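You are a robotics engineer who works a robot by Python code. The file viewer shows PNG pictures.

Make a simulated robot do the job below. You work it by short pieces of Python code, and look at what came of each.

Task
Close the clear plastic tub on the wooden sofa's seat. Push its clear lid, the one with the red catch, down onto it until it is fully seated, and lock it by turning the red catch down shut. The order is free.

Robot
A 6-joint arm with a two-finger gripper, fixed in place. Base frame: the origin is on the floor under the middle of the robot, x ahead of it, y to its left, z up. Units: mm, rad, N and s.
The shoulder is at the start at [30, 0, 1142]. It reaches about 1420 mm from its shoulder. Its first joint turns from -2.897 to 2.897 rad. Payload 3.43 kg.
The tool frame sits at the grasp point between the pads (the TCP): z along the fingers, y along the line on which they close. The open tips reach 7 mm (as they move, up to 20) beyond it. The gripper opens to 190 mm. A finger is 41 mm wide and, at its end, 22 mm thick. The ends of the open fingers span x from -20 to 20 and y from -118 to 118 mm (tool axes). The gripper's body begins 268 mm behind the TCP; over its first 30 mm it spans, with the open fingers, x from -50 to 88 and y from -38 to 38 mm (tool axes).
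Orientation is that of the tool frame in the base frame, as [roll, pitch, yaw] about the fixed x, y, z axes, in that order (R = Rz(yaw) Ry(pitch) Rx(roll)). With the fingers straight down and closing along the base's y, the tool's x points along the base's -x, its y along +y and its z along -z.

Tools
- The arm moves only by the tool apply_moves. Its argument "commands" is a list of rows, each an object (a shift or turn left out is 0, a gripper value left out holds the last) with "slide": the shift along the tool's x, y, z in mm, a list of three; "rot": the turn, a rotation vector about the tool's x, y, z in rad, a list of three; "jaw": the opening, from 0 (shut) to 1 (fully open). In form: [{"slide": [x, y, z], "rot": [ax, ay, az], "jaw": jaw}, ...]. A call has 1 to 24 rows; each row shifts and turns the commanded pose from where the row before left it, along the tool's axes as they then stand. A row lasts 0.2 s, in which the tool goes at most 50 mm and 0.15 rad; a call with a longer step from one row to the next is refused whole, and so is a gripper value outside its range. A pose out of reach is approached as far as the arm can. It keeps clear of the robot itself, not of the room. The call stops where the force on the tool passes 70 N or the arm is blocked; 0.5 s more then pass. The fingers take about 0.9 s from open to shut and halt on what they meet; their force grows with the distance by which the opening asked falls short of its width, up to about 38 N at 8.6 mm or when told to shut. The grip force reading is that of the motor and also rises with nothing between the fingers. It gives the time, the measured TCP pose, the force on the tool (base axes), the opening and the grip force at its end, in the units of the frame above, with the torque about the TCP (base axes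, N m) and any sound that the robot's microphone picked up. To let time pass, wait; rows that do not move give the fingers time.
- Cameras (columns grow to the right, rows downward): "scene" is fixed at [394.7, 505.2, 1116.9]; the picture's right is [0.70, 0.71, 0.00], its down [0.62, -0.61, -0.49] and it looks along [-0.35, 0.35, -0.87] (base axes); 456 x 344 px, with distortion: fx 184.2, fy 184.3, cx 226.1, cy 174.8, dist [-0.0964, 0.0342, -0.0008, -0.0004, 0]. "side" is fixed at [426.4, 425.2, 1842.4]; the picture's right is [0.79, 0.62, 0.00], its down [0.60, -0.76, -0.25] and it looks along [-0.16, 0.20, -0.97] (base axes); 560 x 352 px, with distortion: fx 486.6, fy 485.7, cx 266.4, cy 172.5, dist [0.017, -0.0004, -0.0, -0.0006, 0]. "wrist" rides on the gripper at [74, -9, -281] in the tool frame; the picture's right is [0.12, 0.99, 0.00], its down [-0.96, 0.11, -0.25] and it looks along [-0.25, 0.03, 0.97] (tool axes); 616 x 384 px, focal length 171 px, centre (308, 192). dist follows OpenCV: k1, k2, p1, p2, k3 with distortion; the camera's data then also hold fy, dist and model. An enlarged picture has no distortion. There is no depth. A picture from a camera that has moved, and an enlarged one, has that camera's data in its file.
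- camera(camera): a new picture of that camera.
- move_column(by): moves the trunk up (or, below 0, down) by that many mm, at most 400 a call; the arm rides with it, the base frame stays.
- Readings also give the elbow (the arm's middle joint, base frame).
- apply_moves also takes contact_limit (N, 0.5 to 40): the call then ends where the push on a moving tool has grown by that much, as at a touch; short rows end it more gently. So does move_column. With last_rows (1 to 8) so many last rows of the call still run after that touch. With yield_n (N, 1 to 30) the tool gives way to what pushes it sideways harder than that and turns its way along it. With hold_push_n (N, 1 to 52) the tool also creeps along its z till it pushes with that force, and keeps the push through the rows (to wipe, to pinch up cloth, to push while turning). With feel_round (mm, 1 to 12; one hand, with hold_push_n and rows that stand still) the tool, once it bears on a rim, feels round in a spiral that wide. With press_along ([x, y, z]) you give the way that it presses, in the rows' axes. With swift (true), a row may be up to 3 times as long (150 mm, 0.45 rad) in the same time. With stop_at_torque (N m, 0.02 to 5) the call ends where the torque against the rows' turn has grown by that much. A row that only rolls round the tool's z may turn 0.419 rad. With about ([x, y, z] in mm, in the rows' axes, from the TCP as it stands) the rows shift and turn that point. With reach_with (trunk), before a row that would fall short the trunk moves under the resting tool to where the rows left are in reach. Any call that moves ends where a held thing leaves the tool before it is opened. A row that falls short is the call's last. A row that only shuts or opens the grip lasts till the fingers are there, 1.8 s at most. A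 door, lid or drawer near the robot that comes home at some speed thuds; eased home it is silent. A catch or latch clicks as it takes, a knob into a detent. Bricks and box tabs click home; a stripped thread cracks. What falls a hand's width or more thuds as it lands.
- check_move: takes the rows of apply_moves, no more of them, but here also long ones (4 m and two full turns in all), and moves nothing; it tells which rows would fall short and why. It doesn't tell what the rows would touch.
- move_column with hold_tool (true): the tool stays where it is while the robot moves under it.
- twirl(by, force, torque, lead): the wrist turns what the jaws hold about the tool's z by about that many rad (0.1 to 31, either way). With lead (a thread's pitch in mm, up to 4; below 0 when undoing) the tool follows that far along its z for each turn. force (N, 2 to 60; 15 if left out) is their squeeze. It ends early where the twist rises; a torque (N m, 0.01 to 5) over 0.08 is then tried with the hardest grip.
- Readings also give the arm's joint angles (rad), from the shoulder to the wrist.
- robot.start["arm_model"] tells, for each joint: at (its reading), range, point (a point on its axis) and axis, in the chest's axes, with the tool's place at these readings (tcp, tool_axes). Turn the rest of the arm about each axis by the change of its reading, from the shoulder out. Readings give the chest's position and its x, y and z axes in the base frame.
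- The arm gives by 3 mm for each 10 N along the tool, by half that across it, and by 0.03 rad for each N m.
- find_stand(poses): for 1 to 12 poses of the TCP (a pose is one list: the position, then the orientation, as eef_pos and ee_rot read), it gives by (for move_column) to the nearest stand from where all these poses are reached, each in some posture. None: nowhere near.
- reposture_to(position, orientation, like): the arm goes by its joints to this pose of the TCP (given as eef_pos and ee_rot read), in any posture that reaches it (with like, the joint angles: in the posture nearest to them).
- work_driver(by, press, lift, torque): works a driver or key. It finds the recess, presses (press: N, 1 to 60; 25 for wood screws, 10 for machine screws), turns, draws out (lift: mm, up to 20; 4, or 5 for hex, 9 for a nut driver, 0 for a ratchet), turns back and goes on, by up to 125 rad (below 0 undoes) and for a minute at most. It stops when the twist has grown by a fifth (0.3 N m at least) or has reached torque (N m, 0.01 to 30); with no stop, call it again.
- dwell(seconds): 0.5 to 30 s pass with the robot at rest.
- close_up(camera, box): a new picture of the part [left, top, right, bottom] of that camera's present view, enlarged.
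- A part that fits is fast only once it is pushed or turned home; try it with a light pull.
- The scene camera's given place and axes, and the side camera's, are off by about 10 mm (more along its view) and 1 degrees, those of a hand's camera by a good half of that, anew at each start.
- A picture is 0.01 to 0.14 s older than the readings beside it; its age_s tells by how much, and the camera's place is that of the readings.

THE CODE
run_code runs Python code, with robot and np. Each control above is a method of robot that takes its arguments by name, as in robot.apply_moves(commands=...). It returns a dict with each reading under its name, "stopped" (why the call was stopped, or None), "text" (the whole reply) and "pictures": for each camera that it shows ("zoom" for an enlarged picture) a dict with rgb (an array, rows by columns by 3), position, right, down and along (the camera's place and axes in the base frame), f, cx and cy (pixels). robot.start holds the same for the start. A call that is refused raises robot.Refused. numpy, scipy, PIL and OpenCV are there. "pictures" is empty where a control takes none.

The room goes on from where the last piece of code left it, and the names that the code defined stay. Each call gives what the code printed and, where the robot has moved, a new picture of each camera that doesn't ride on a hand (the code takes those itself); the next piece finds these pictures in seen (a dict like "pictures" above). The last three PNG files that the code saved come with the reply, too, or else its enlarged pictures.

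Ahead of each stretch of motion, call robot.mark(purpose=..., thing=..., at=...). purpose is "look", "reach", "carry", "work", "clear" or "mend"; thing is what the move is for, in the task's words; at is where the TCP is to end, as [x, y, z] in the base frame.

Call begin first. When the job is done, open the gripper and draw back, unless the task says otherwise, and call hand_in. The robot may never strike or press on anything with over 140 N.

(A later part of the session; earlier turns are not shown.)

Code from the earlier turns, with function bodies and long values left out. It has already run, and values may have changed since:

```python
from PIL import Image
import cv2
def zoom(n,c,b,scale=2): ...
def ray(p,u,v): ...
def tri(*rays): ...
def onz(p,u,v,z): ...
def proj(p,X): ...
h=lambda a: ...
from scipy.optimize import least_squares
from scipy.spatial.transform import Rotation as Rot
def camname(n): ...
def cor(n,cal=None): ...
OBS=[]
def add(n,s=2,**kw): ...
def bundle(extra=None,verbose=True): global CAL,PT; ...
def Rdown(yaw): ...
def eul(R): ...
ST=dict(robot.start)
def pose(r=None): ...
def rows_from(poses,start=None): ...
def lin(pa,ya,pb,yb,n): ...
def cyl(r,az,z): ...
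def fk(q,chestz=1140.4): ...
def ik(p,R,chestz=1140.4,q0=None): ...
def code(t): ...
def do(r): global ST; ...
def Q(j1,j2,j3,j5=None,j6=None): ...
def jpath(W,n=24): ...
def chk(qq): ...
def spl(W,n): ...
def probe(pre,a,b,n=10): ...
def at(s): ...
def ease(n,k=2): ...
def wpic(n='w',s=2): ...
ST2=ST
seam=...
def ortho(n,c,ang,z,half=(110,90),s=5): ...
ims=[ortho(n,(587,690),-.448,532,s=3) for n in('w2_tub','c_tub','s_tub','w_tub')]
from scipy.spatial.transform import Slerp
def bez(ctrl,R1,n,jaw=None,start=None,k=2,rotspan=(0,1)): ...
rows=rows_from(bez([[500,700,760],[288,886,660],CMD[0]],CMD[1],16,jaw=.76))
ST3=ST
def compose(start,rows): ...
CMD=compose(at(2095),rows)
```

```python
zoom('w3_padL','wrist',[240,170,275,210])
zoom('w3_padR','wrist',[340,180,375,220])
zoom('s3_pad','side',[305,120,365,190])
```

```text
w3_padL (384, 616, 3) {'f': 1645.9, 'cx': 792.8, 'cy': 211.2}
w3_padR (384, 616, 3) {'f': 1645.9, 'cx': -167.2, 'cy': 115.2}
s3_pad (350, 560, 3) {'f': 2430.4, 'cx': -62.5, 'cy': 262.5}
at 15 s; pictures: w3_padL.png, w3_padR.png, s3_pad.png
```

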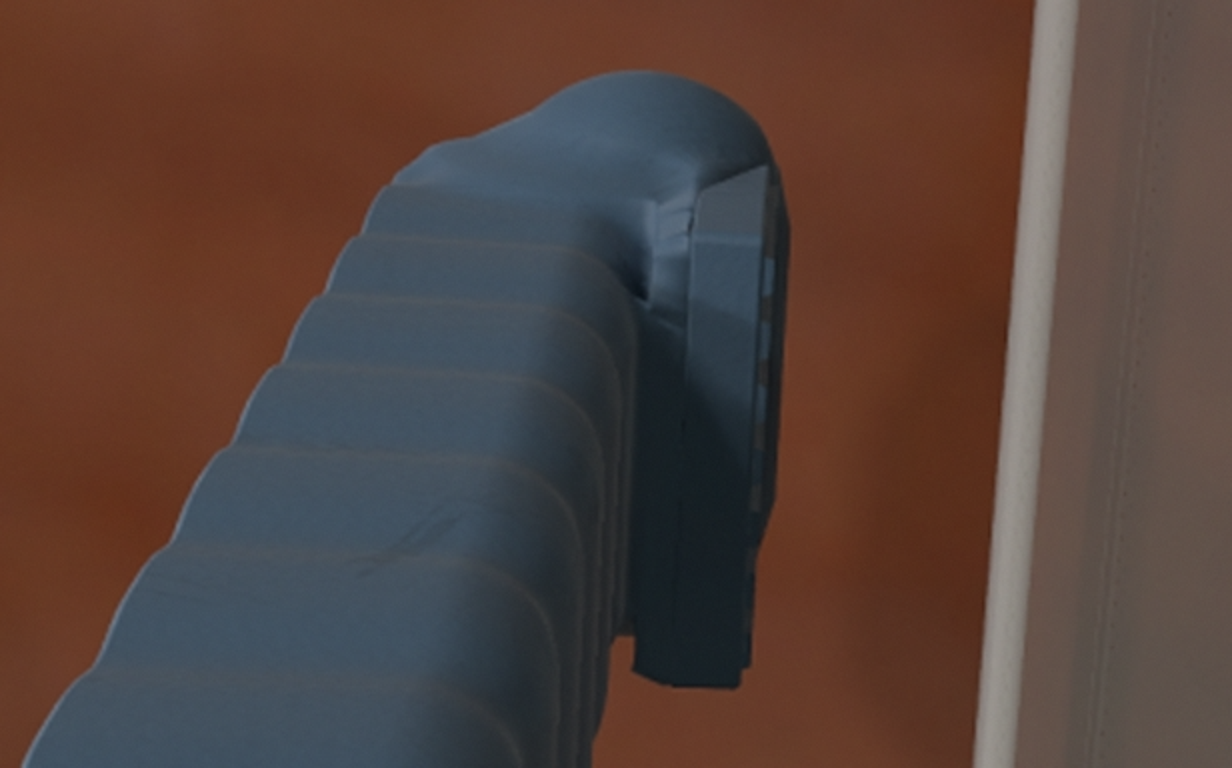

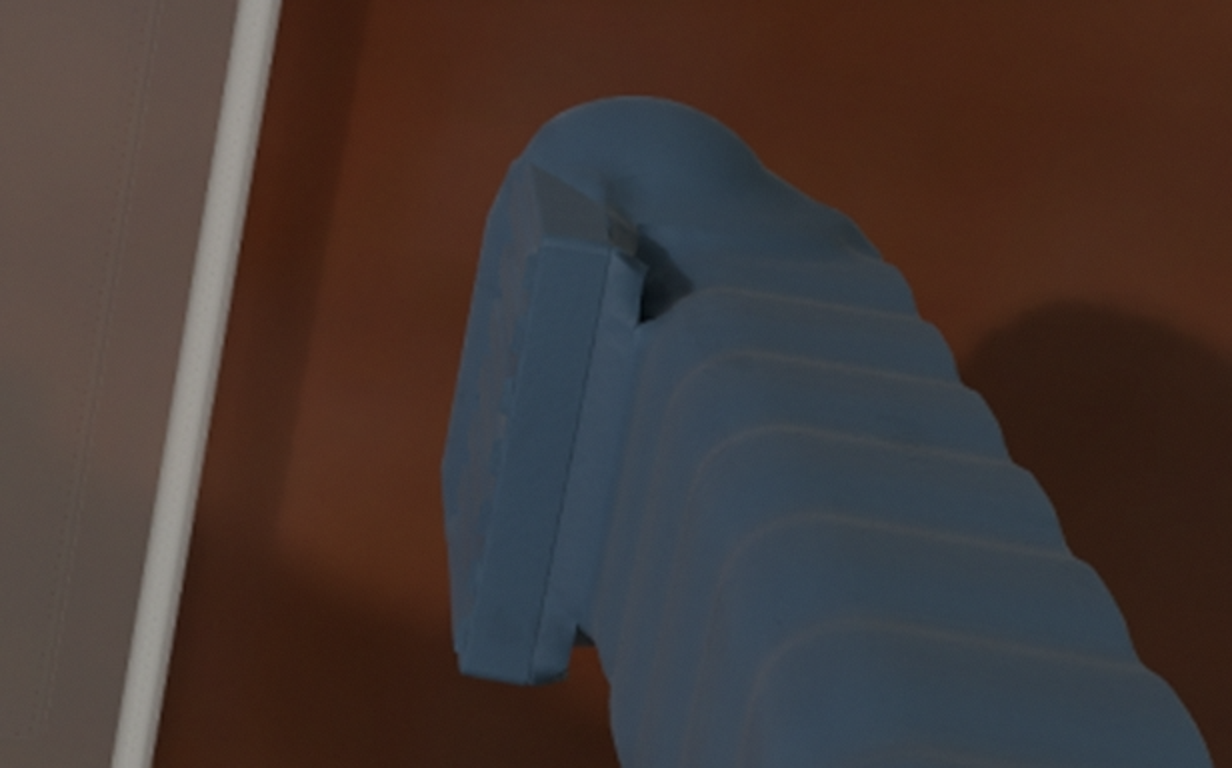

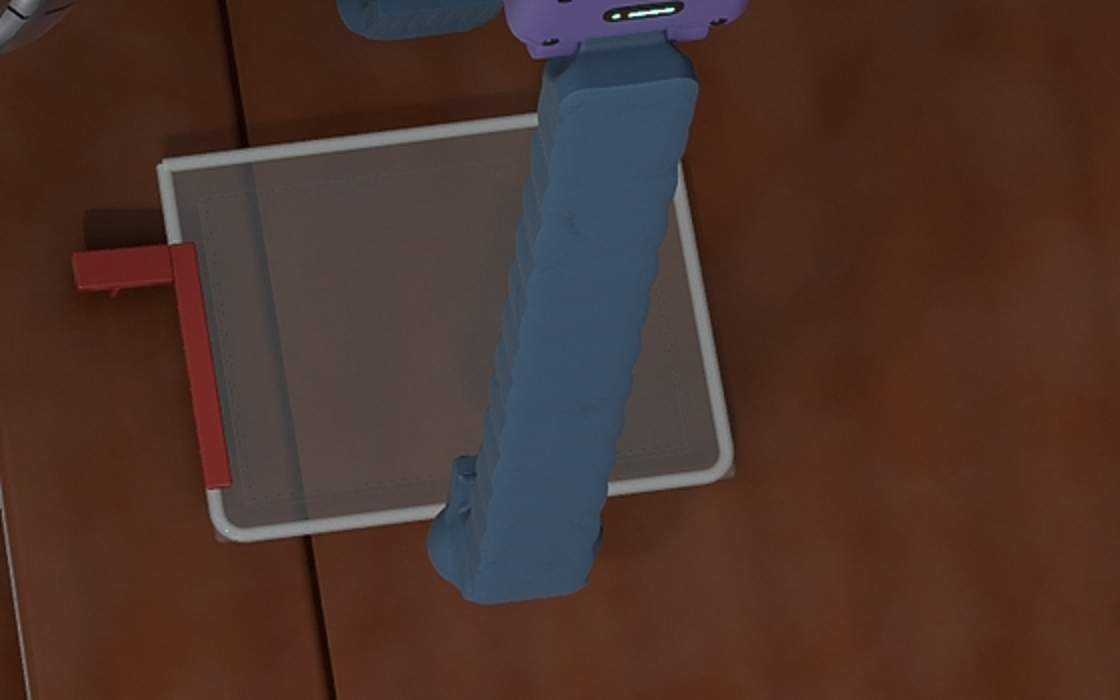

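```python
add('w3_tape',tp1=(952.5,443.5),tp2=(330,374))
add('w3_lid',fa=(771,9),fb=(730,5),a1=(755,119),a2=(750,146),b1=(484,87),b2=(482,113),k2=(764,635),k3=(388,590),k4=(430,82))
add('w3_padR',pRf=(541,246),pRb=(460,672))
add('c3_pad',pRf=(372,433),pRb=(624,434))
add('w3_padL',pLf=(762,243),pLb=(739,686))
p3,R3=pose(ST3)
def ex(P):
    T={k:R3.T@(P[k]-p3) for k in('pRf','pRb','pLf','pLb')}
    m=np.array([1,-1,1])
    return list((T['pRf']-T['pLf']*m)/.3)+list((T['pRb']-T['pLb']*m)/.3)+[(T['pRf'][0]+T['pRb'][0])/1,(T['pRf'][1]-T['pRb'][1])/.3,(T['pRf'][2]-T['pRb'][2])/.5]
bundle(ex)
for k in('pRf','pRb','pLf','pLb'): print(k,R3.T@(PT[k]-p3))
seam['w3_lid']=[(0,131),(1231,281)]
for z in (417,420,423):
    print(z,{n:[round(float(onz(cor(n),u/2,v/2,z)[:2]@[.7071,.7071]),1) for u,v in pts] for n,pts in seam.items()})
LC=(PT['k2']+PT['k4'])/2; print(LC, R3.T@(LC-p3))
Image.fromarray(ortho('w3_lid',LC,np.pi/4,LC[2],half=(120,75),s=5)).save('o1.png')
ims=[ortho(n,(582,690),-.437,532,s=3) for n in('w2_tub','c_tub','w3_tub','w_tub')]
Image.fromarray(np.vstack([np.hstack(ims[:2]),np.hstack(ims[2:])])).save('o.png')
```

```text
cost 84.63530589408664
scene [-3.8  3.7 12.6] [0.97, -0.12, -0.26]
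side [3.5 1.5 5.1] [0.47, 0.03, 0.37]
wrist [-3.1  2.1 -1.5] [0.1, 0.4, 0.25]
a1 [211.5 852.5 433.2]
a2 [216.3 857.4 433.1]
b1 [266.1 798.2 432.4]
b2 [271.3 803.1 433.1]
fa [190.5 831.5 436.8]
fb [198.7 823.4 436.5]
k2 [303.3 985.  429.1]
k3 [389.5 899.3 428.4]
k4 [278.5 787.5 428.3]
pLb [353.4 851.9 517.3]
pLf [327.8 825.6 517.2]
pRb [257.  946.8 516.8]
pRf [231.2 920.8 516.7]
sA [-248.1  128.7  235.3]
sB [  7.5 129.2 235.3]
sC [233.1 129.7 235.1]
sD [-247.8 -128.6  235.7]
sE [ 233.7 -127.6  234.5]
tp1 [  77.4 1239.1  436.8]
tp2 [ 162.4 1154.7  436.2]
[('c_catch', 'fb', [-0.1, -2.2]), ('c_catch', 'a1', [-2.1, 0.8]), ('w_catch', 'fb', [-2.6, -0.6]), ('w1_lid', 'fa', [-2.4, -1.2]), ('w1_lid', 'a2', [-0.1, 2.3]), ('w1_lid', 'k4', [-2.1, 2.7]), ('w3_tape', 'tp1', [-2.1, 0.4]), ('w3_lid', 'fa', [0.6, 3.2]), ('w3_lid', 'fb', [0.4, 2.5]), ('w3_lid', 'a1', [-1.1, 2.8]), ('w3_lid', 'k4', [0.3, 3.3]), ('c3_pad', 'pRf', [3.7, -0.4]), ('c3_pad', 'pRb', [2.1, -0.2])]
pRf [ 16.8  67.7 -27.5]
pRb [-19.8  67.7 -27.7]
pLf [ 16.8 -67.9 -27.6]
pLb [-19.9 -67.6 -27.7]
417 {'w_lid': [783.2, 783.4], 'w1_lid': [781.8, 781.8], 'w2_lid': [783.2, 781.9], 'c_catch': [781.7, 782.5], 'w1_tub': [782.9, 784.5], 'w_tub': [783.1, 783.4], 'c_tub': [782.8, 784.1], 'w3_lid': [782.3, 780.5]}
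420 {'w_lid': [780.7, 780.9], 'w1_lid': [780.1, 780.0], 'w2_lid': [782.8, 781.6], 'c_catch': [781.1, 781.9], 'w1_tub': [781.2, 782.8], 'w_tub': [780.6, 781.0], 'c_tub': [782.1, 783.5], 'w3_lid': [782.1, 780.3]}
423 {'w_lid': [778.2, 778.4], 'w1_lid': [778.3, 778.3], 'w2_lid': [782.5, 781.3], 'c_catch': [780.4, 781.2], 'w1_tub': [779.4, 781.0], 'w_tub': [778.1, 778.5], 'c_tub': [781.5, 782.8], 'w3_lid': [781.9, 780.2]}
[290.9 886.2 428.7] [-0.6  1.3 60.7]
at 15 s; pictures: o1.png, o.png
```

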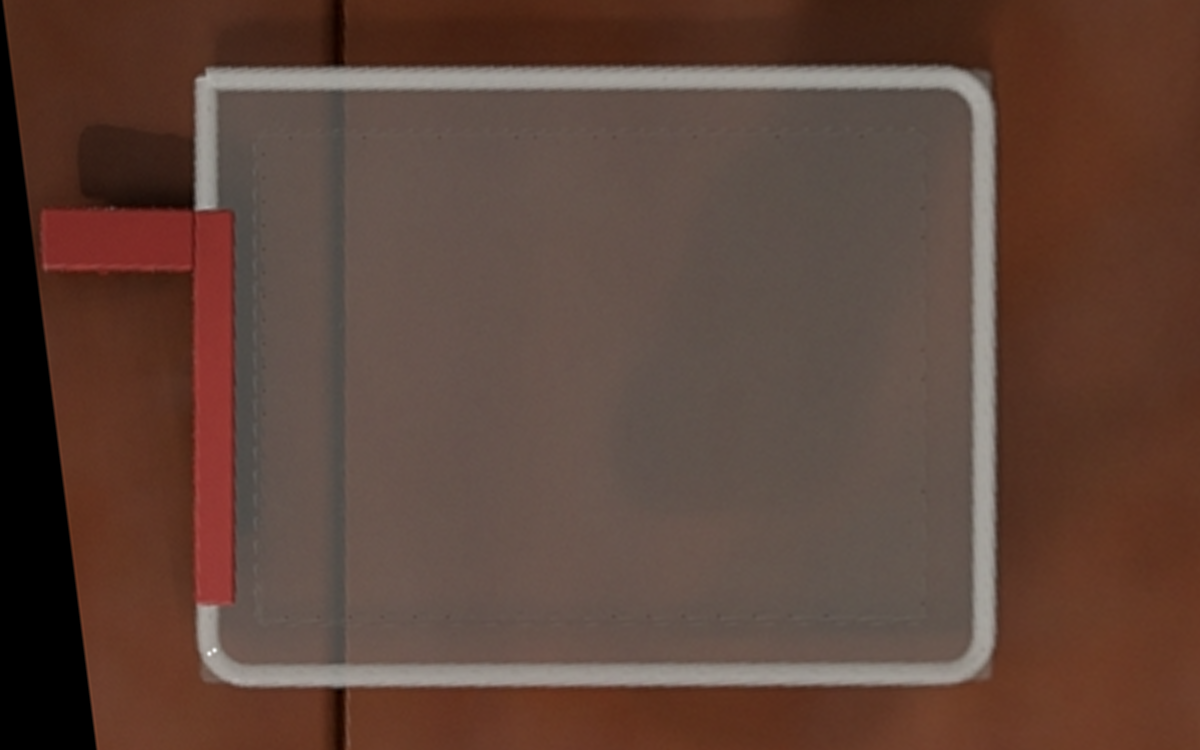

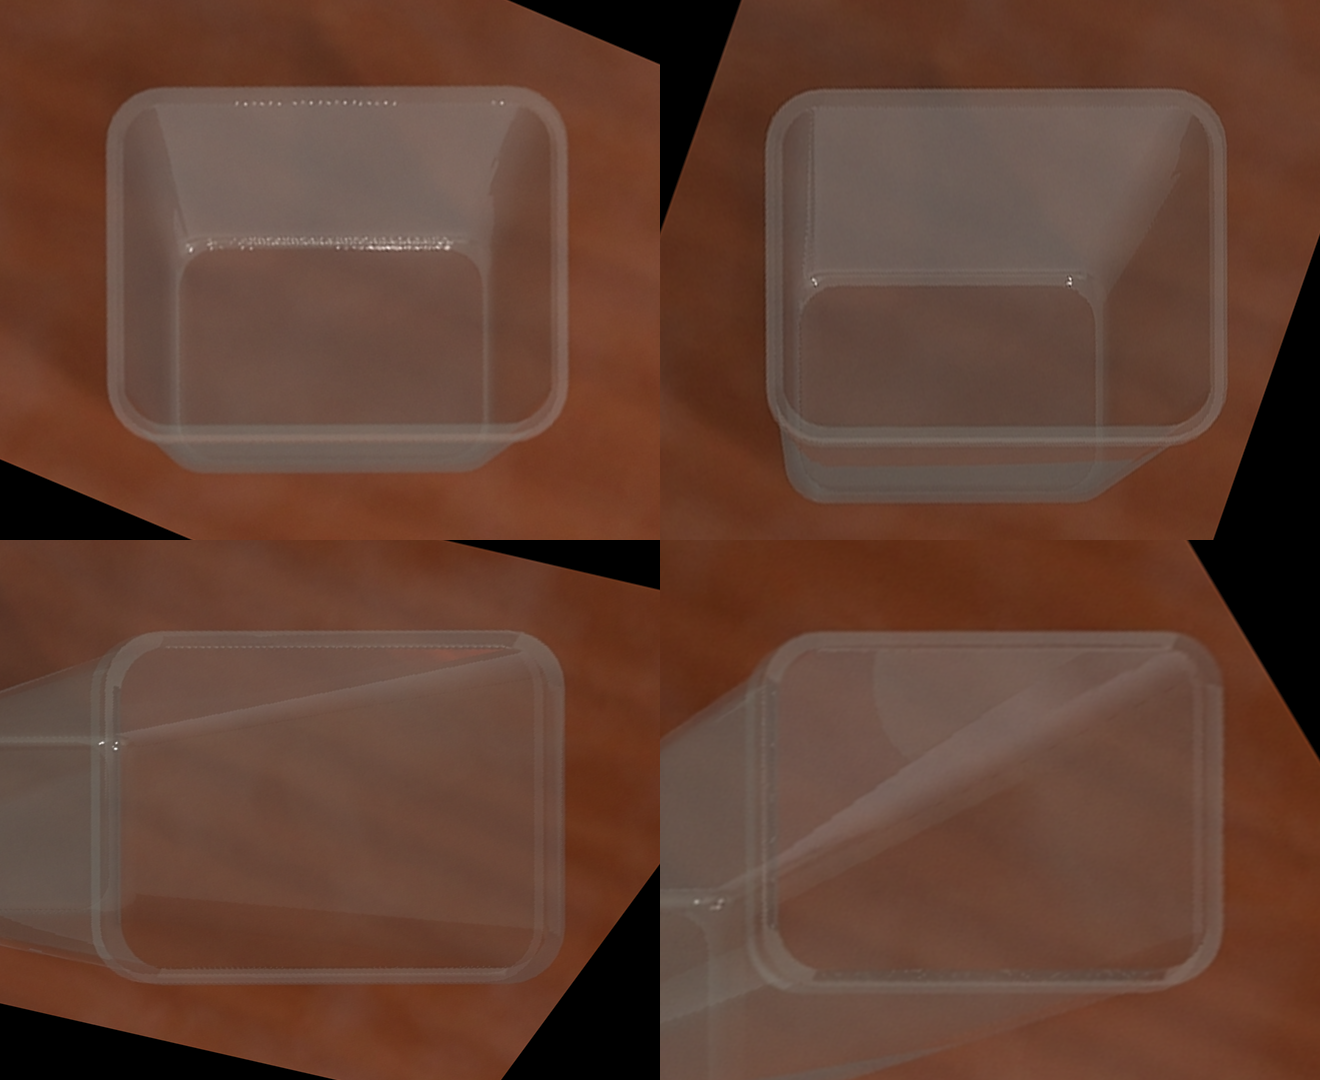

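```python
def go(poses,**kw):
    global CMD
    rows=rows_from(poses,start=CMD)
    r=do(robot.apply_moves(commands=rows,**kw))
    CMD=compose(CMD,rows) if not r['stopped'] else (pose(r)[0],compose(CMD,rows)[1])
    return r
xy=CMD[0][:2]+[-.6,.6]; R=Rdown(.785)
ps=bez([[*xy,438]],R,11,jaw=.71,start=CMD,k=1)+[(np.r_[xy,z],R,.71) for z in np.arange(436.8,424,-1.2)]
ps.append((ps[-1][0]+[0,0,2.5],R,.71))
print(len(ps))
r=go(ps,contact_limit=2.5,last_rows=1); print(r['stopped'])
zoom('w4_lid','wrist',[235,115,385,250])
zoom('c4_lid','scene',[240,155,310,215])
```

```text
23
clock: 19.2
eef_pos: [288.7, 886.7, 437.9]
ee_rot: [-3.139, 0.0, -2.357]
contact_force: [-1.2, 0.0, -0.5]
moment: [-0.02, 0.01, 0.01]
width: 134.9
grip_force: 0.0
joint angles: [-1.288, 1.559, 0.0, 0.733, -0.005, 0.85, 0.51]
elbow: [188.8, 548.7, 1104.1]
joints allow a turn about the tool's z of: [2.443, -3.491]
a touch in row 16; it went on from row 23
trunk travel left (down, up): [-119.0, 321.0]
chest position: [0.8, 0.1, 1139.1]
chest axes: [[1.0, 0.0, -0.0004], [0.0, 1.0, -0.0003], [0.0004, 0.0003, 1.0]]
None
w4_lid (384, 616, 3) {'f': 487.7, 'cx': 302.3, 'cy': 219.0}
c4_lid (347, 456, 3) {'f': 1041.2, 'cx': -54.4, 'cy': 114.1}
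at 19 s; pictures: scene, side, w4_lid.png, c4_lid.png
```

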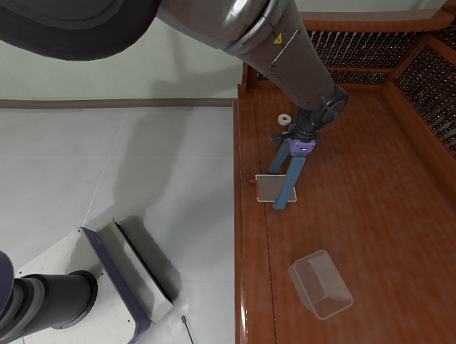

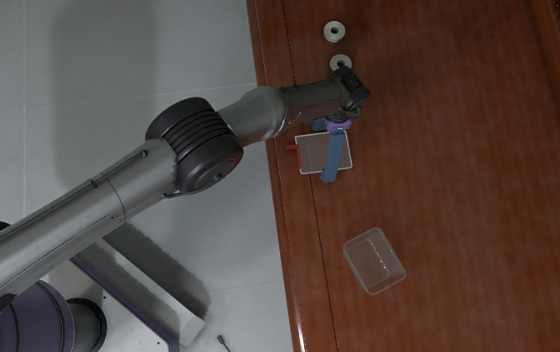

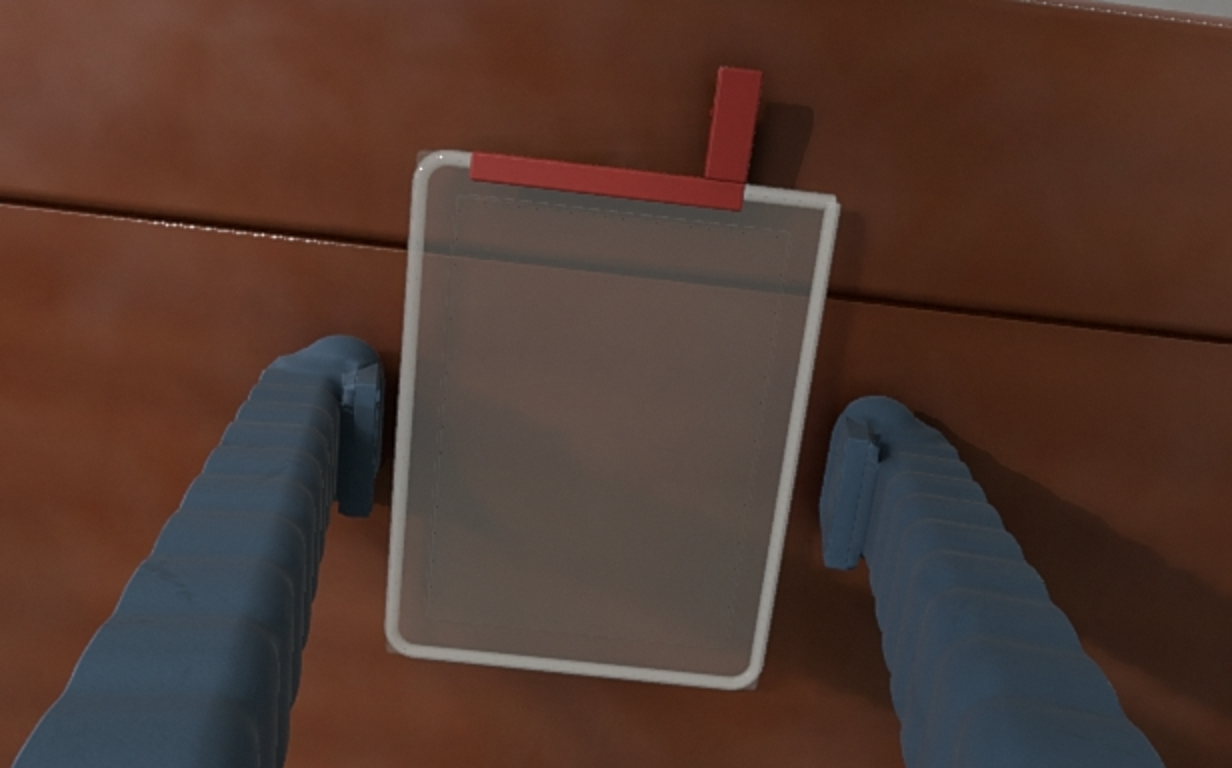

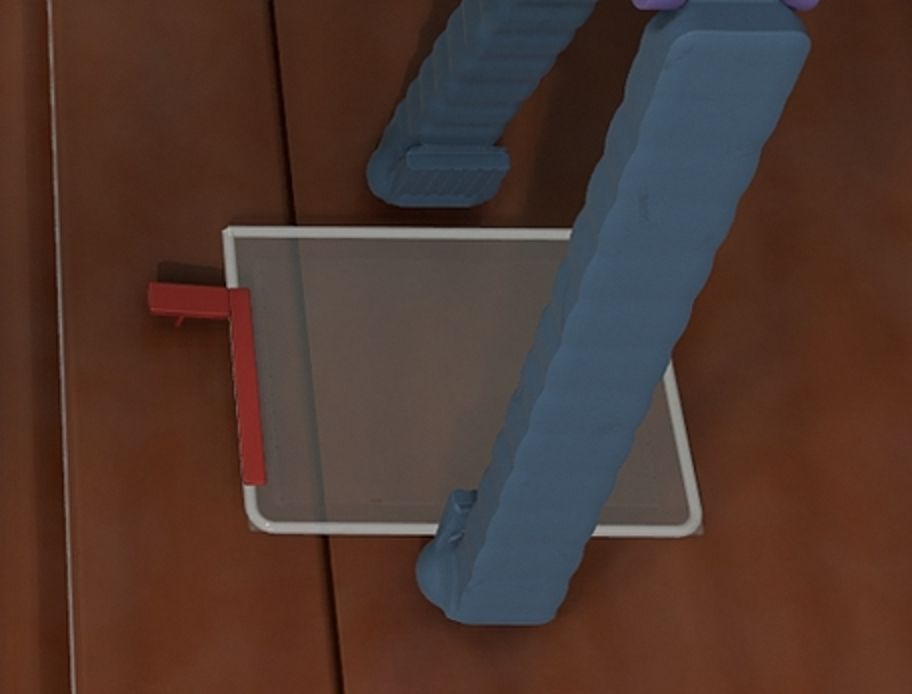

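```python
ST4=ST
add('w4_lid',fa=(761,71),fb=(720,67),a1=(746,183),a2=(741,211),b1=(473,153),b2=(470,180),k2=(756,691),k3=(385,652),k4=(418,150))
def go(poses,**kw):
    global CMD
    rows=rows_from(poses,start=CMD)
    r=do(robot.apply_moves(commands=rows,**kw))
    CMD=compose(CMD,rows) if not (r['stopped'] or 'a touch' in r['text'] or 'hold_push_n' in kw) else pose(r)
    return r
CMD=pose()
p,R=CMD
p1=p+R@[-.5,-1.5,0]
r=go([(p+R@[-.3,-1,0],R,.68),(p1,R,.65),(p1,R,.6),(p1,R,.6),(p1,R,.6)])
zoom('w5_lid','wrist',[235,115,385,250])
zoom('c5_lid','scene',[240,155,310,215])
zoom('c5_pad','scene',[262,158,288,184])
ST5=ST
```

```text
clock: 25.5
eef_pos: [290.8, 887.0, 444.2]
ee_rot: [-3.14, 0.002, -2.357]
contact_force: [0.4, -0.3, 11.6]
mean force: [-0.32, -1.02, 11.81]
moment: [0.04, 0.03, -0.02]
width: 113.9
grip_force: 0.1
joint angles: [-1.286, 1.548, 0.0, 0.744, -0.003, 0.85, 0.504]
elbow: [192.9, 548.1, 1109.4]
joints allow a turn about the tool's z of: [2.443, -3.491]
trunk travel left (down, up): [-119.0, 321.0]
chest position: [1.0, 0.6, 1140.5]
chest axes: [[1.0, 0.0, -0.0002], [0.0, 1.0, 0.0004], [0.0002, -0.0004, 1.0]]
w5_lid (384, 616, 3) {'f': 487.7, 'cx': 302.3, 'cy': 219.0}
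c5_lid (347, 456, 3) {'f': 1041.2, 'cx': -54.4, 'cy': 114.1}
c5_pad (347, 456, 3) {'f': 2430.5, 'cx': -423.3, 'cy': 223.8}
at 26 s; pictures: scene, side, w5_lid.png, c5_lid.png, c5_pad.png
```

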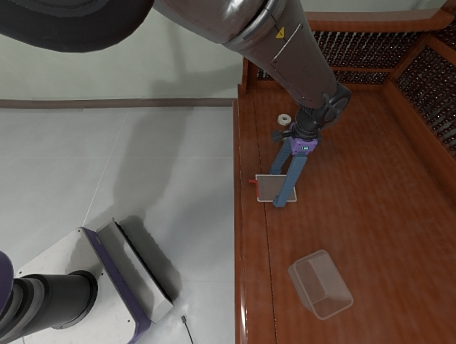

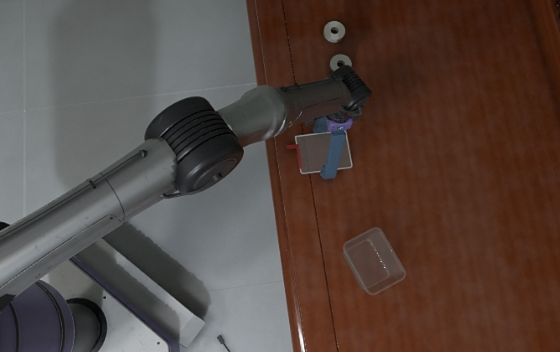

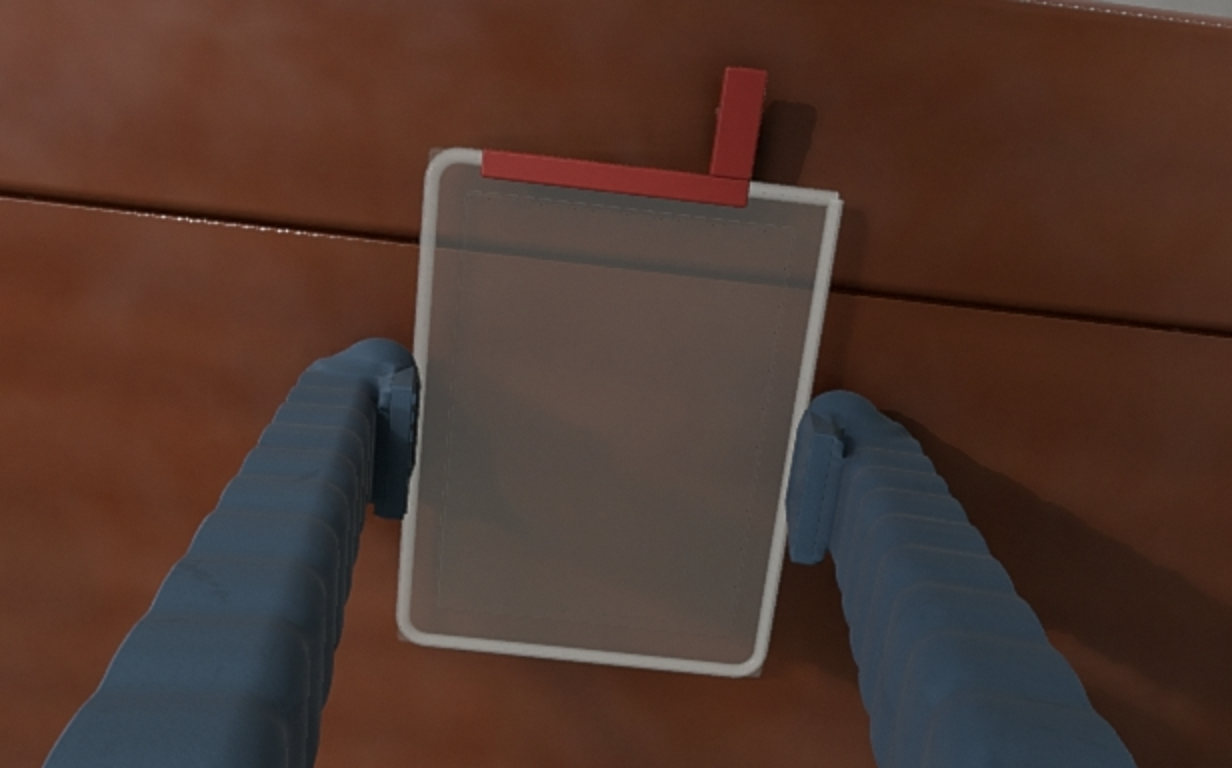

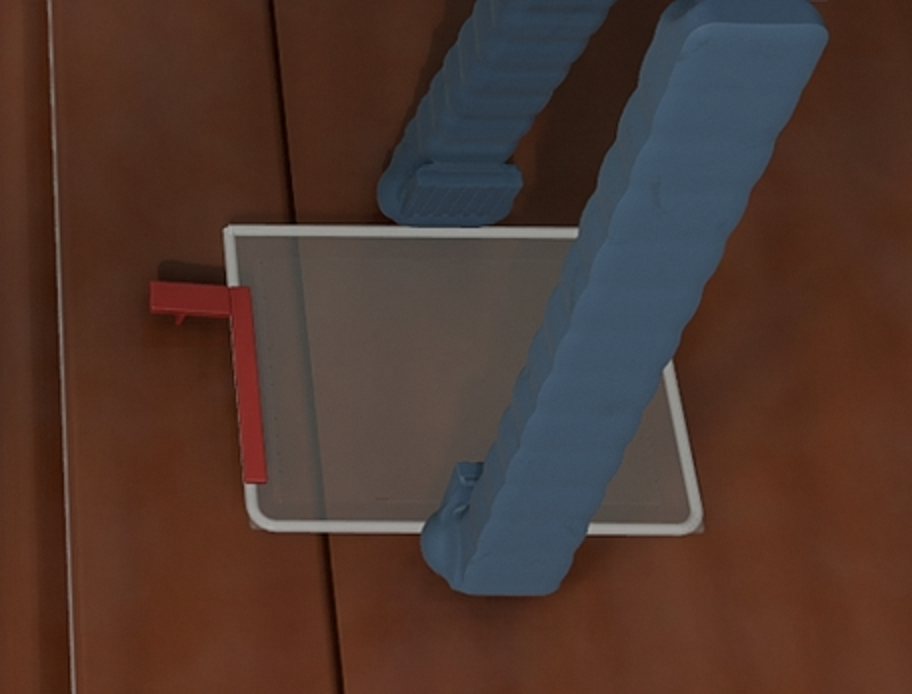

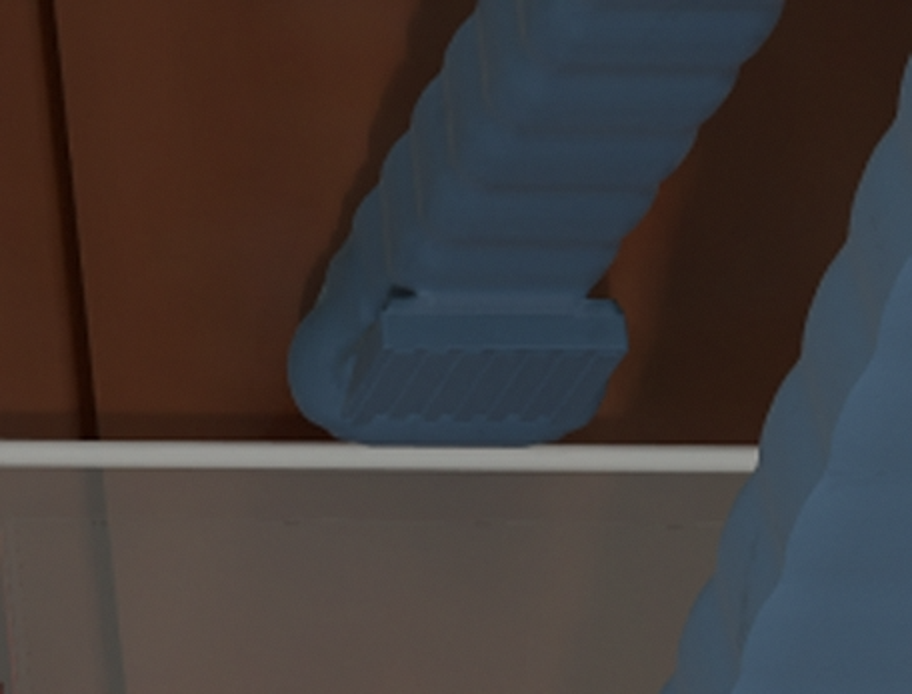

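```python
add('w5_lid',fa=(767,71),fb=(726,67),a1=(750,180),a2=(746,207),b1=(484,151),b2=(482,177),k2=(760,678),k3=(397,639),k4=(429,148))
def lidpnp(n,st,free=False):
    ob=[o for o in OBS if o[0]==n]; p=cor(n)
    def f(x):
        Rr=Rot.from_rotvec(x[3:]).as_matrix()
        return np.r_[np.ravel([proj(p,LC+x[:3]+Rr@(PT[k]-LC))-[u,v] for _,k,u,v in ob]),x[3:5]*(1 if free else 1000)]
    s=least_squares(f,np.zeros(6)); pp,RR=pose(st)
    print(n,'lid',LC+s.x[:3],'rot',s.x[3:].round(4).tolist(),'in tool',RR.T@(LC+s.x[:3]-pp),'rms',np.sqrt(np.mean(s.fun**2)).round(2))
    return s.x
for n,st in(('w3_lid',ST3),('w4_lid',ST4),('w5_lid',ST5)): lidpnp(n,st); lidpnp(n,st,True)
# finger profile from the close scene picture at stop 2 (full opening), tool y-z plane
def toolplane(n,st,u,v,axis,val):
    o,d=ray(cor(n),u/2,v/2); pp,RR=pose(st); o=RR.T@(o-pp); d=RR.T@d
    return o+d*(val-o[axis])/d[axis]
for uv in((470,420),(475,487),(205,437),(130,405),(86,320),(105,262),(145,232),(178,176),(225,153),(430,142),(900,118)):
    print(uv,toolplane('c2_fing',ST2,*uv,0,17),toolplane('c2_fing',ST2,*uv,0,12))
print(pose(ST2)[1].T@(cor('c2_fing')['position']-pose(ST2)[0]))
zoom('w5_padR','wrist',[332,180,367,220])
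zoom('s5_pad','side',[312,155,347,190])
```

```text
w3_lid lid [290.4 885.5 429.8] rot [0.0, 0.0, 0.0003] in tool [ 0.2  1.1 59.6] rms 0.46
w3_lid lid [290.5 885.5 430. ] rot [0.0089, 0.0151, 0.0002] in tool [ 0.2  1.1 59.4] rms 0.39
w4_lid lid [292.1 887.  428.9] rot [0.0, 0.0, -0.0] in tool [-2.6 -2.2  9. ] rms 0.47
w4_lid lid [292.1 887.  429. ] rot [0.0036, 0.0052, -0.0001] in tool [-2.6 -2.2  8.9] rms 0.46
w5_lid lid [291.6 887.3 429.1] rot [-0.0, 0.0001, -0.001] in tool [-0.7 -0.4 15.1] rms 0.38
w5_lid lid [291.7 887.3 429.3] rot [0.0013, 0.0105, -0.0009] in tool [-0.8 -0.4 14.9] rms 0.35
(470, 420) [ 17.   91.3 -36.5] [ 12.   93.2 -31.3]
(475, 487) [ 17.   86.1 -35. ] [ 12.   87.8 -29.7]
(205, 437) [17.  94.9 -7.4] [12. 97. -1.]
(130, 405) [ 17. 100.   2.] [ 12.  102.2   8.7]
(86, 320) [ 17.  110.3   5.8] [ 12.  113.   12.7]
(105, 262) [ 17.  115.8   0.9] [ 12.  118.7   7.6]
(145, 232) [ 17.  117.3  -6. ] [ 12.  120.2   0.4]
(178, 176) [ 17.  121.7 -12.5] [ 12.  124.7  -6.3]
(225, 153) [ 17.  121.9 -19.3] [ 12.  124.9 -13.4]
(430, 142) [ 17.  114.9 -41.4] [ 12.  117.7 -36.4]
(900, 118) [ 17.  104.6 -74.3] [ 12.  106.9 -70.5]
[ 146.3   42.8 -172.5]
w5_padR (384, 616, 3) {'f': 1645.9, 'cx': -90.4, 'cy': 115.2}
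s5_pad (350, 560, 3) {'f': 4866.5, 'cx': -351.5, 'cy': 174.9}
at 26 s; pictures: w5_padR.png, s5_pad.png
```

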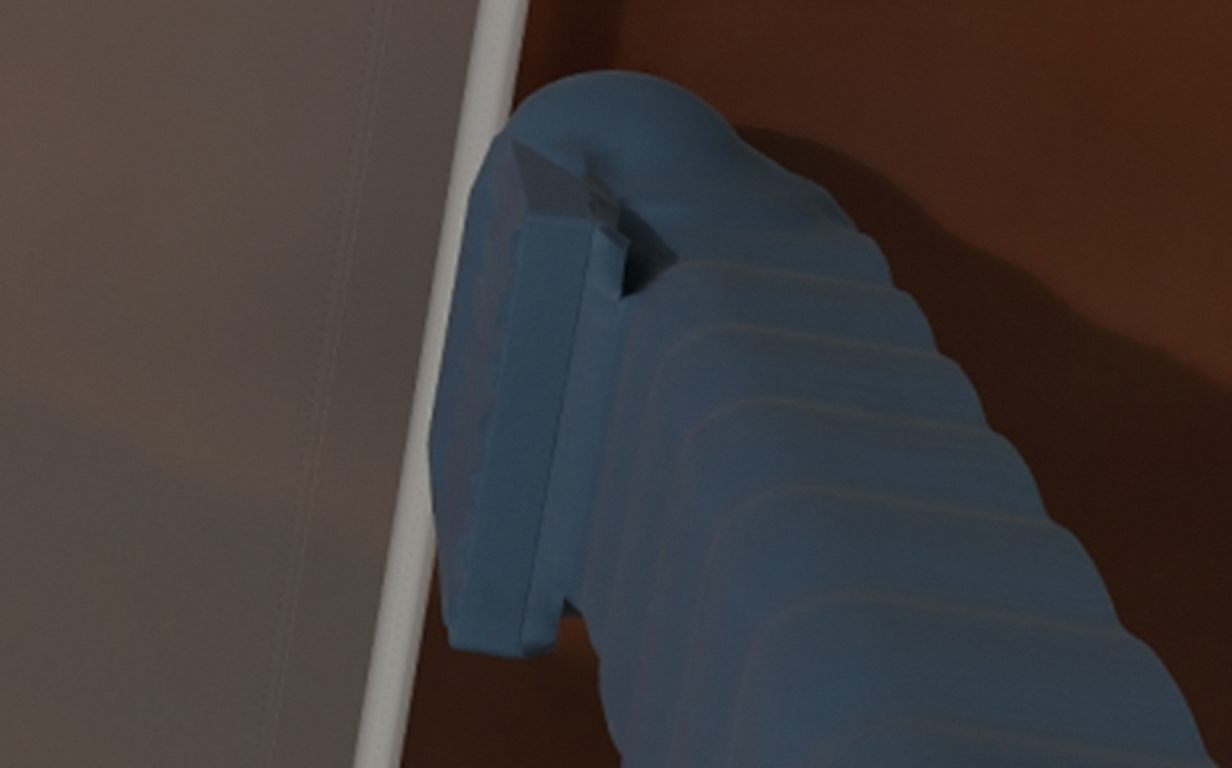

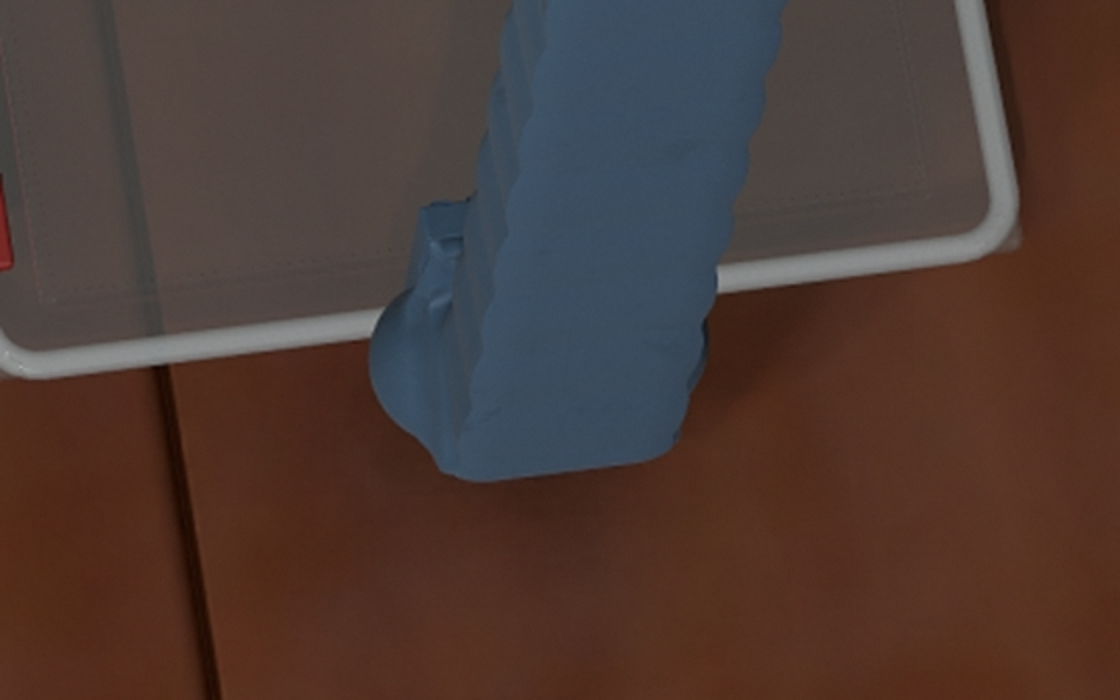

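```python
robot.mark(purpose='mend',thing='clear lid',at=[291,887,433])
p,R=CMD
r=go([(p,R,.66),(p,R,.70),(p+[0,0,-1],R,.70),(p+[0,0,-3],R,.70),(p+[0,0,-4.5],R,.70),(p+[0,0,-6],R,.70),(p+[0,0,-6],R,.70),(p+[0,0,-6],R,.70)])
zoom('w6_lid','wrist',[235,115,385,250])
zoom('c6_pad','scene',[262,158,288,184])
ST6=ST
```

```text
clock: 28.1
eef_pos: [290.3, 885.2, 436.2]
ee_rot: [-3.14, -0.001, -2.356]
contact_force: [-2.4, -0.1, 6.2]
mean force: [-2.76, -0.34, 5.61]
moment: [0.0, 0.03, 0.03]
width: 132.8
grip_force: 0.0
joint angles: [-1.285, 1.564, 0.0, 0.728, 0.0, 0.852, 0.499]
elbow: [191.0, 547.4, 1102.6]
joints allow a turn about the tool's z of: [2.443, -3.491]
trunk travel left (down, up): [-119.0, 321.0]
chest position: [1.1, 1.0, 1140.5]
chest axes: [[1.0, 0.0, -0.0002], [0.0, 1.0, 0.0001], [0.0002, -0.0001, 1.0]]
w6_lid (384, 616, 3) {'f': 487.7, 'cx': 302.3, 'cy': 219.0}
c6_pad (347, 456, 3) {'f': 2430.5, 'cx': -423.3, 'cy': 223.8}
at 28 s; pictures: scene, side, w6_lid.png, c6_pad.png
```

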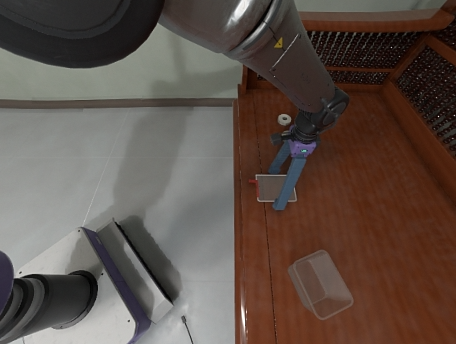

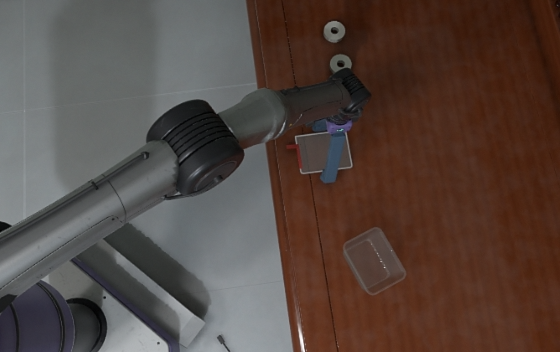

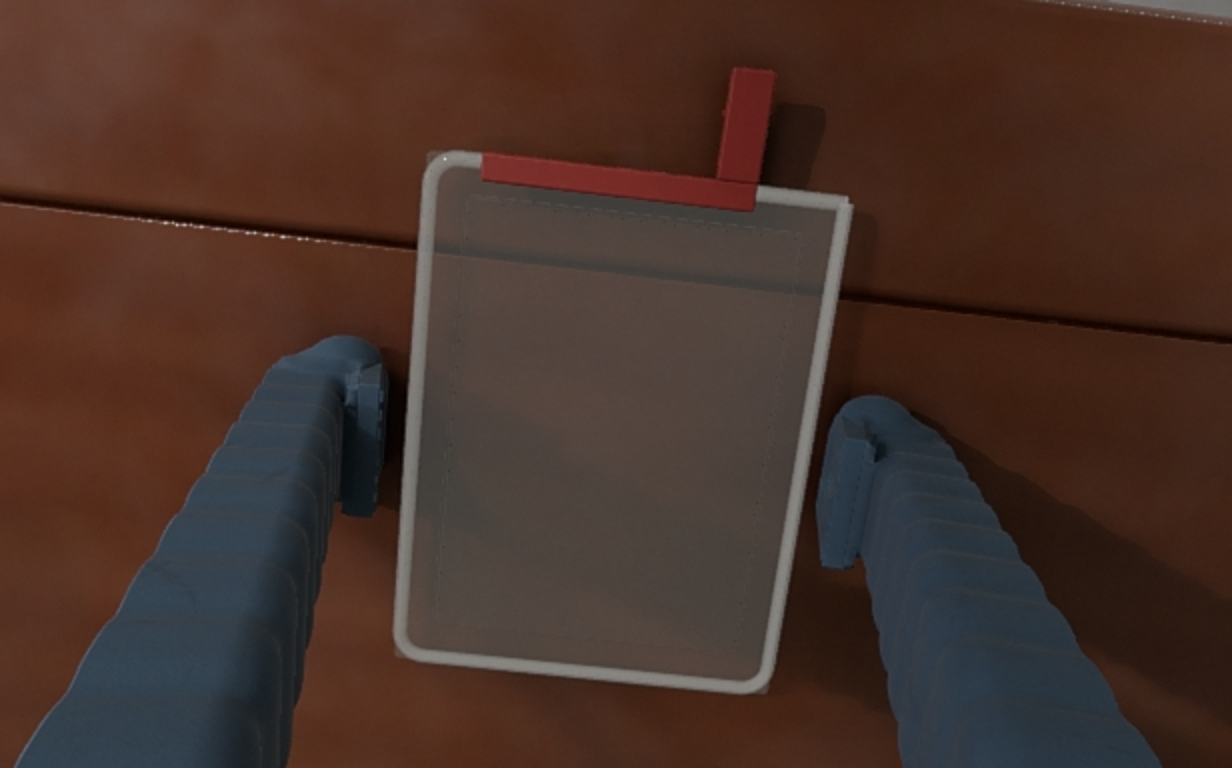

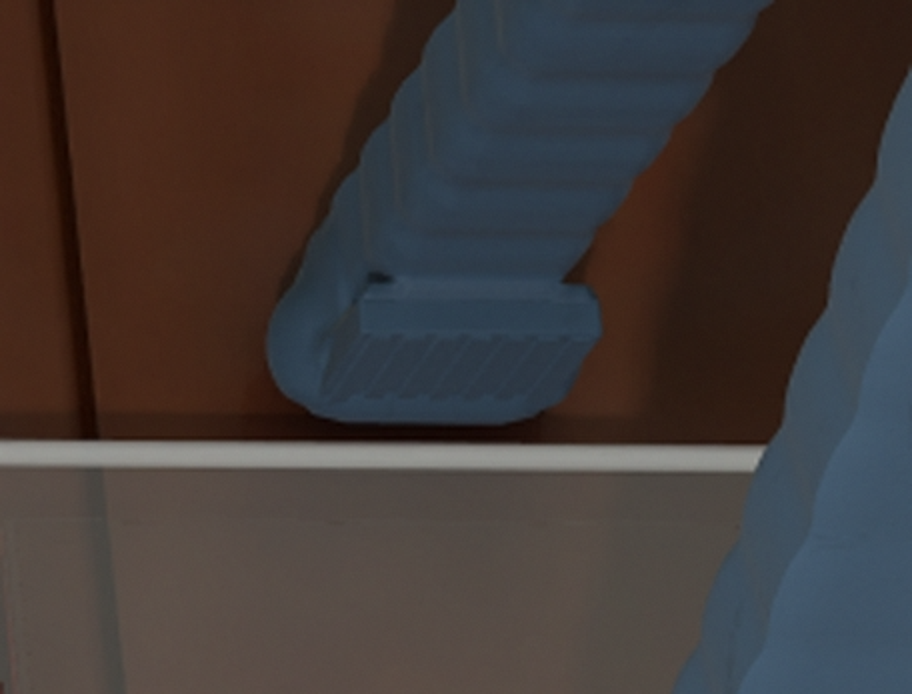

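```python
p,R=CMD
r=go([(p,R,.6),(p,R,.6),(p,R,.6)])
zoom('w7_lid','wrist',[235,115,385,250])
zoom('c7_pad','scene',[262,158,288,184])
zoom('w7_padR','wrist',[332,180,367,220])
ST7=ST
```

```text
clock: 29.3
eef_pos: [292.4, 885.9, 442.3]
ee_rot: [3.11, 0.002, -2.355]
contact_force: [-0.9, -4.3, 21.0]
mean force: [0.26, -3.38, 13.77]
moment: [0.71, 0.82, 0.13]
width: 115.9
grip_force: 9.6
joint angles: [-1.272, 1.541, 0.0, 0.771, 0.035, 0.817, 0.461]
elbow: [196.8, 545.1, 1114.6]
joints allow a turn about the tool's z of: [2.443, -3.491]
trunk travel left (down, up): [-119.0, 321.0]
chest position: [0.9, 0.1, 1140.5]
chest axes: [[1.0, 0.0, 0.0], [0.0, 1.0, 0.0009], [0.0, -0.0009, 1.0]]
w7_lid (384, 616, 3) {'f': 487.7, 'cx': 302.3, 'cy': 219.0}
c7_pad (347, 456, 3) {'f': 2430.5, 'cx': -423.3, 'cy': 223.8}
w7_padR (384, 616, 3) {'f': 1645.9, 'cx': -90.4, 'cy': 115.2}
at 29 s; pictures: scene, side, w7_lid.png, c7_pad.png, w7_padR.png
```

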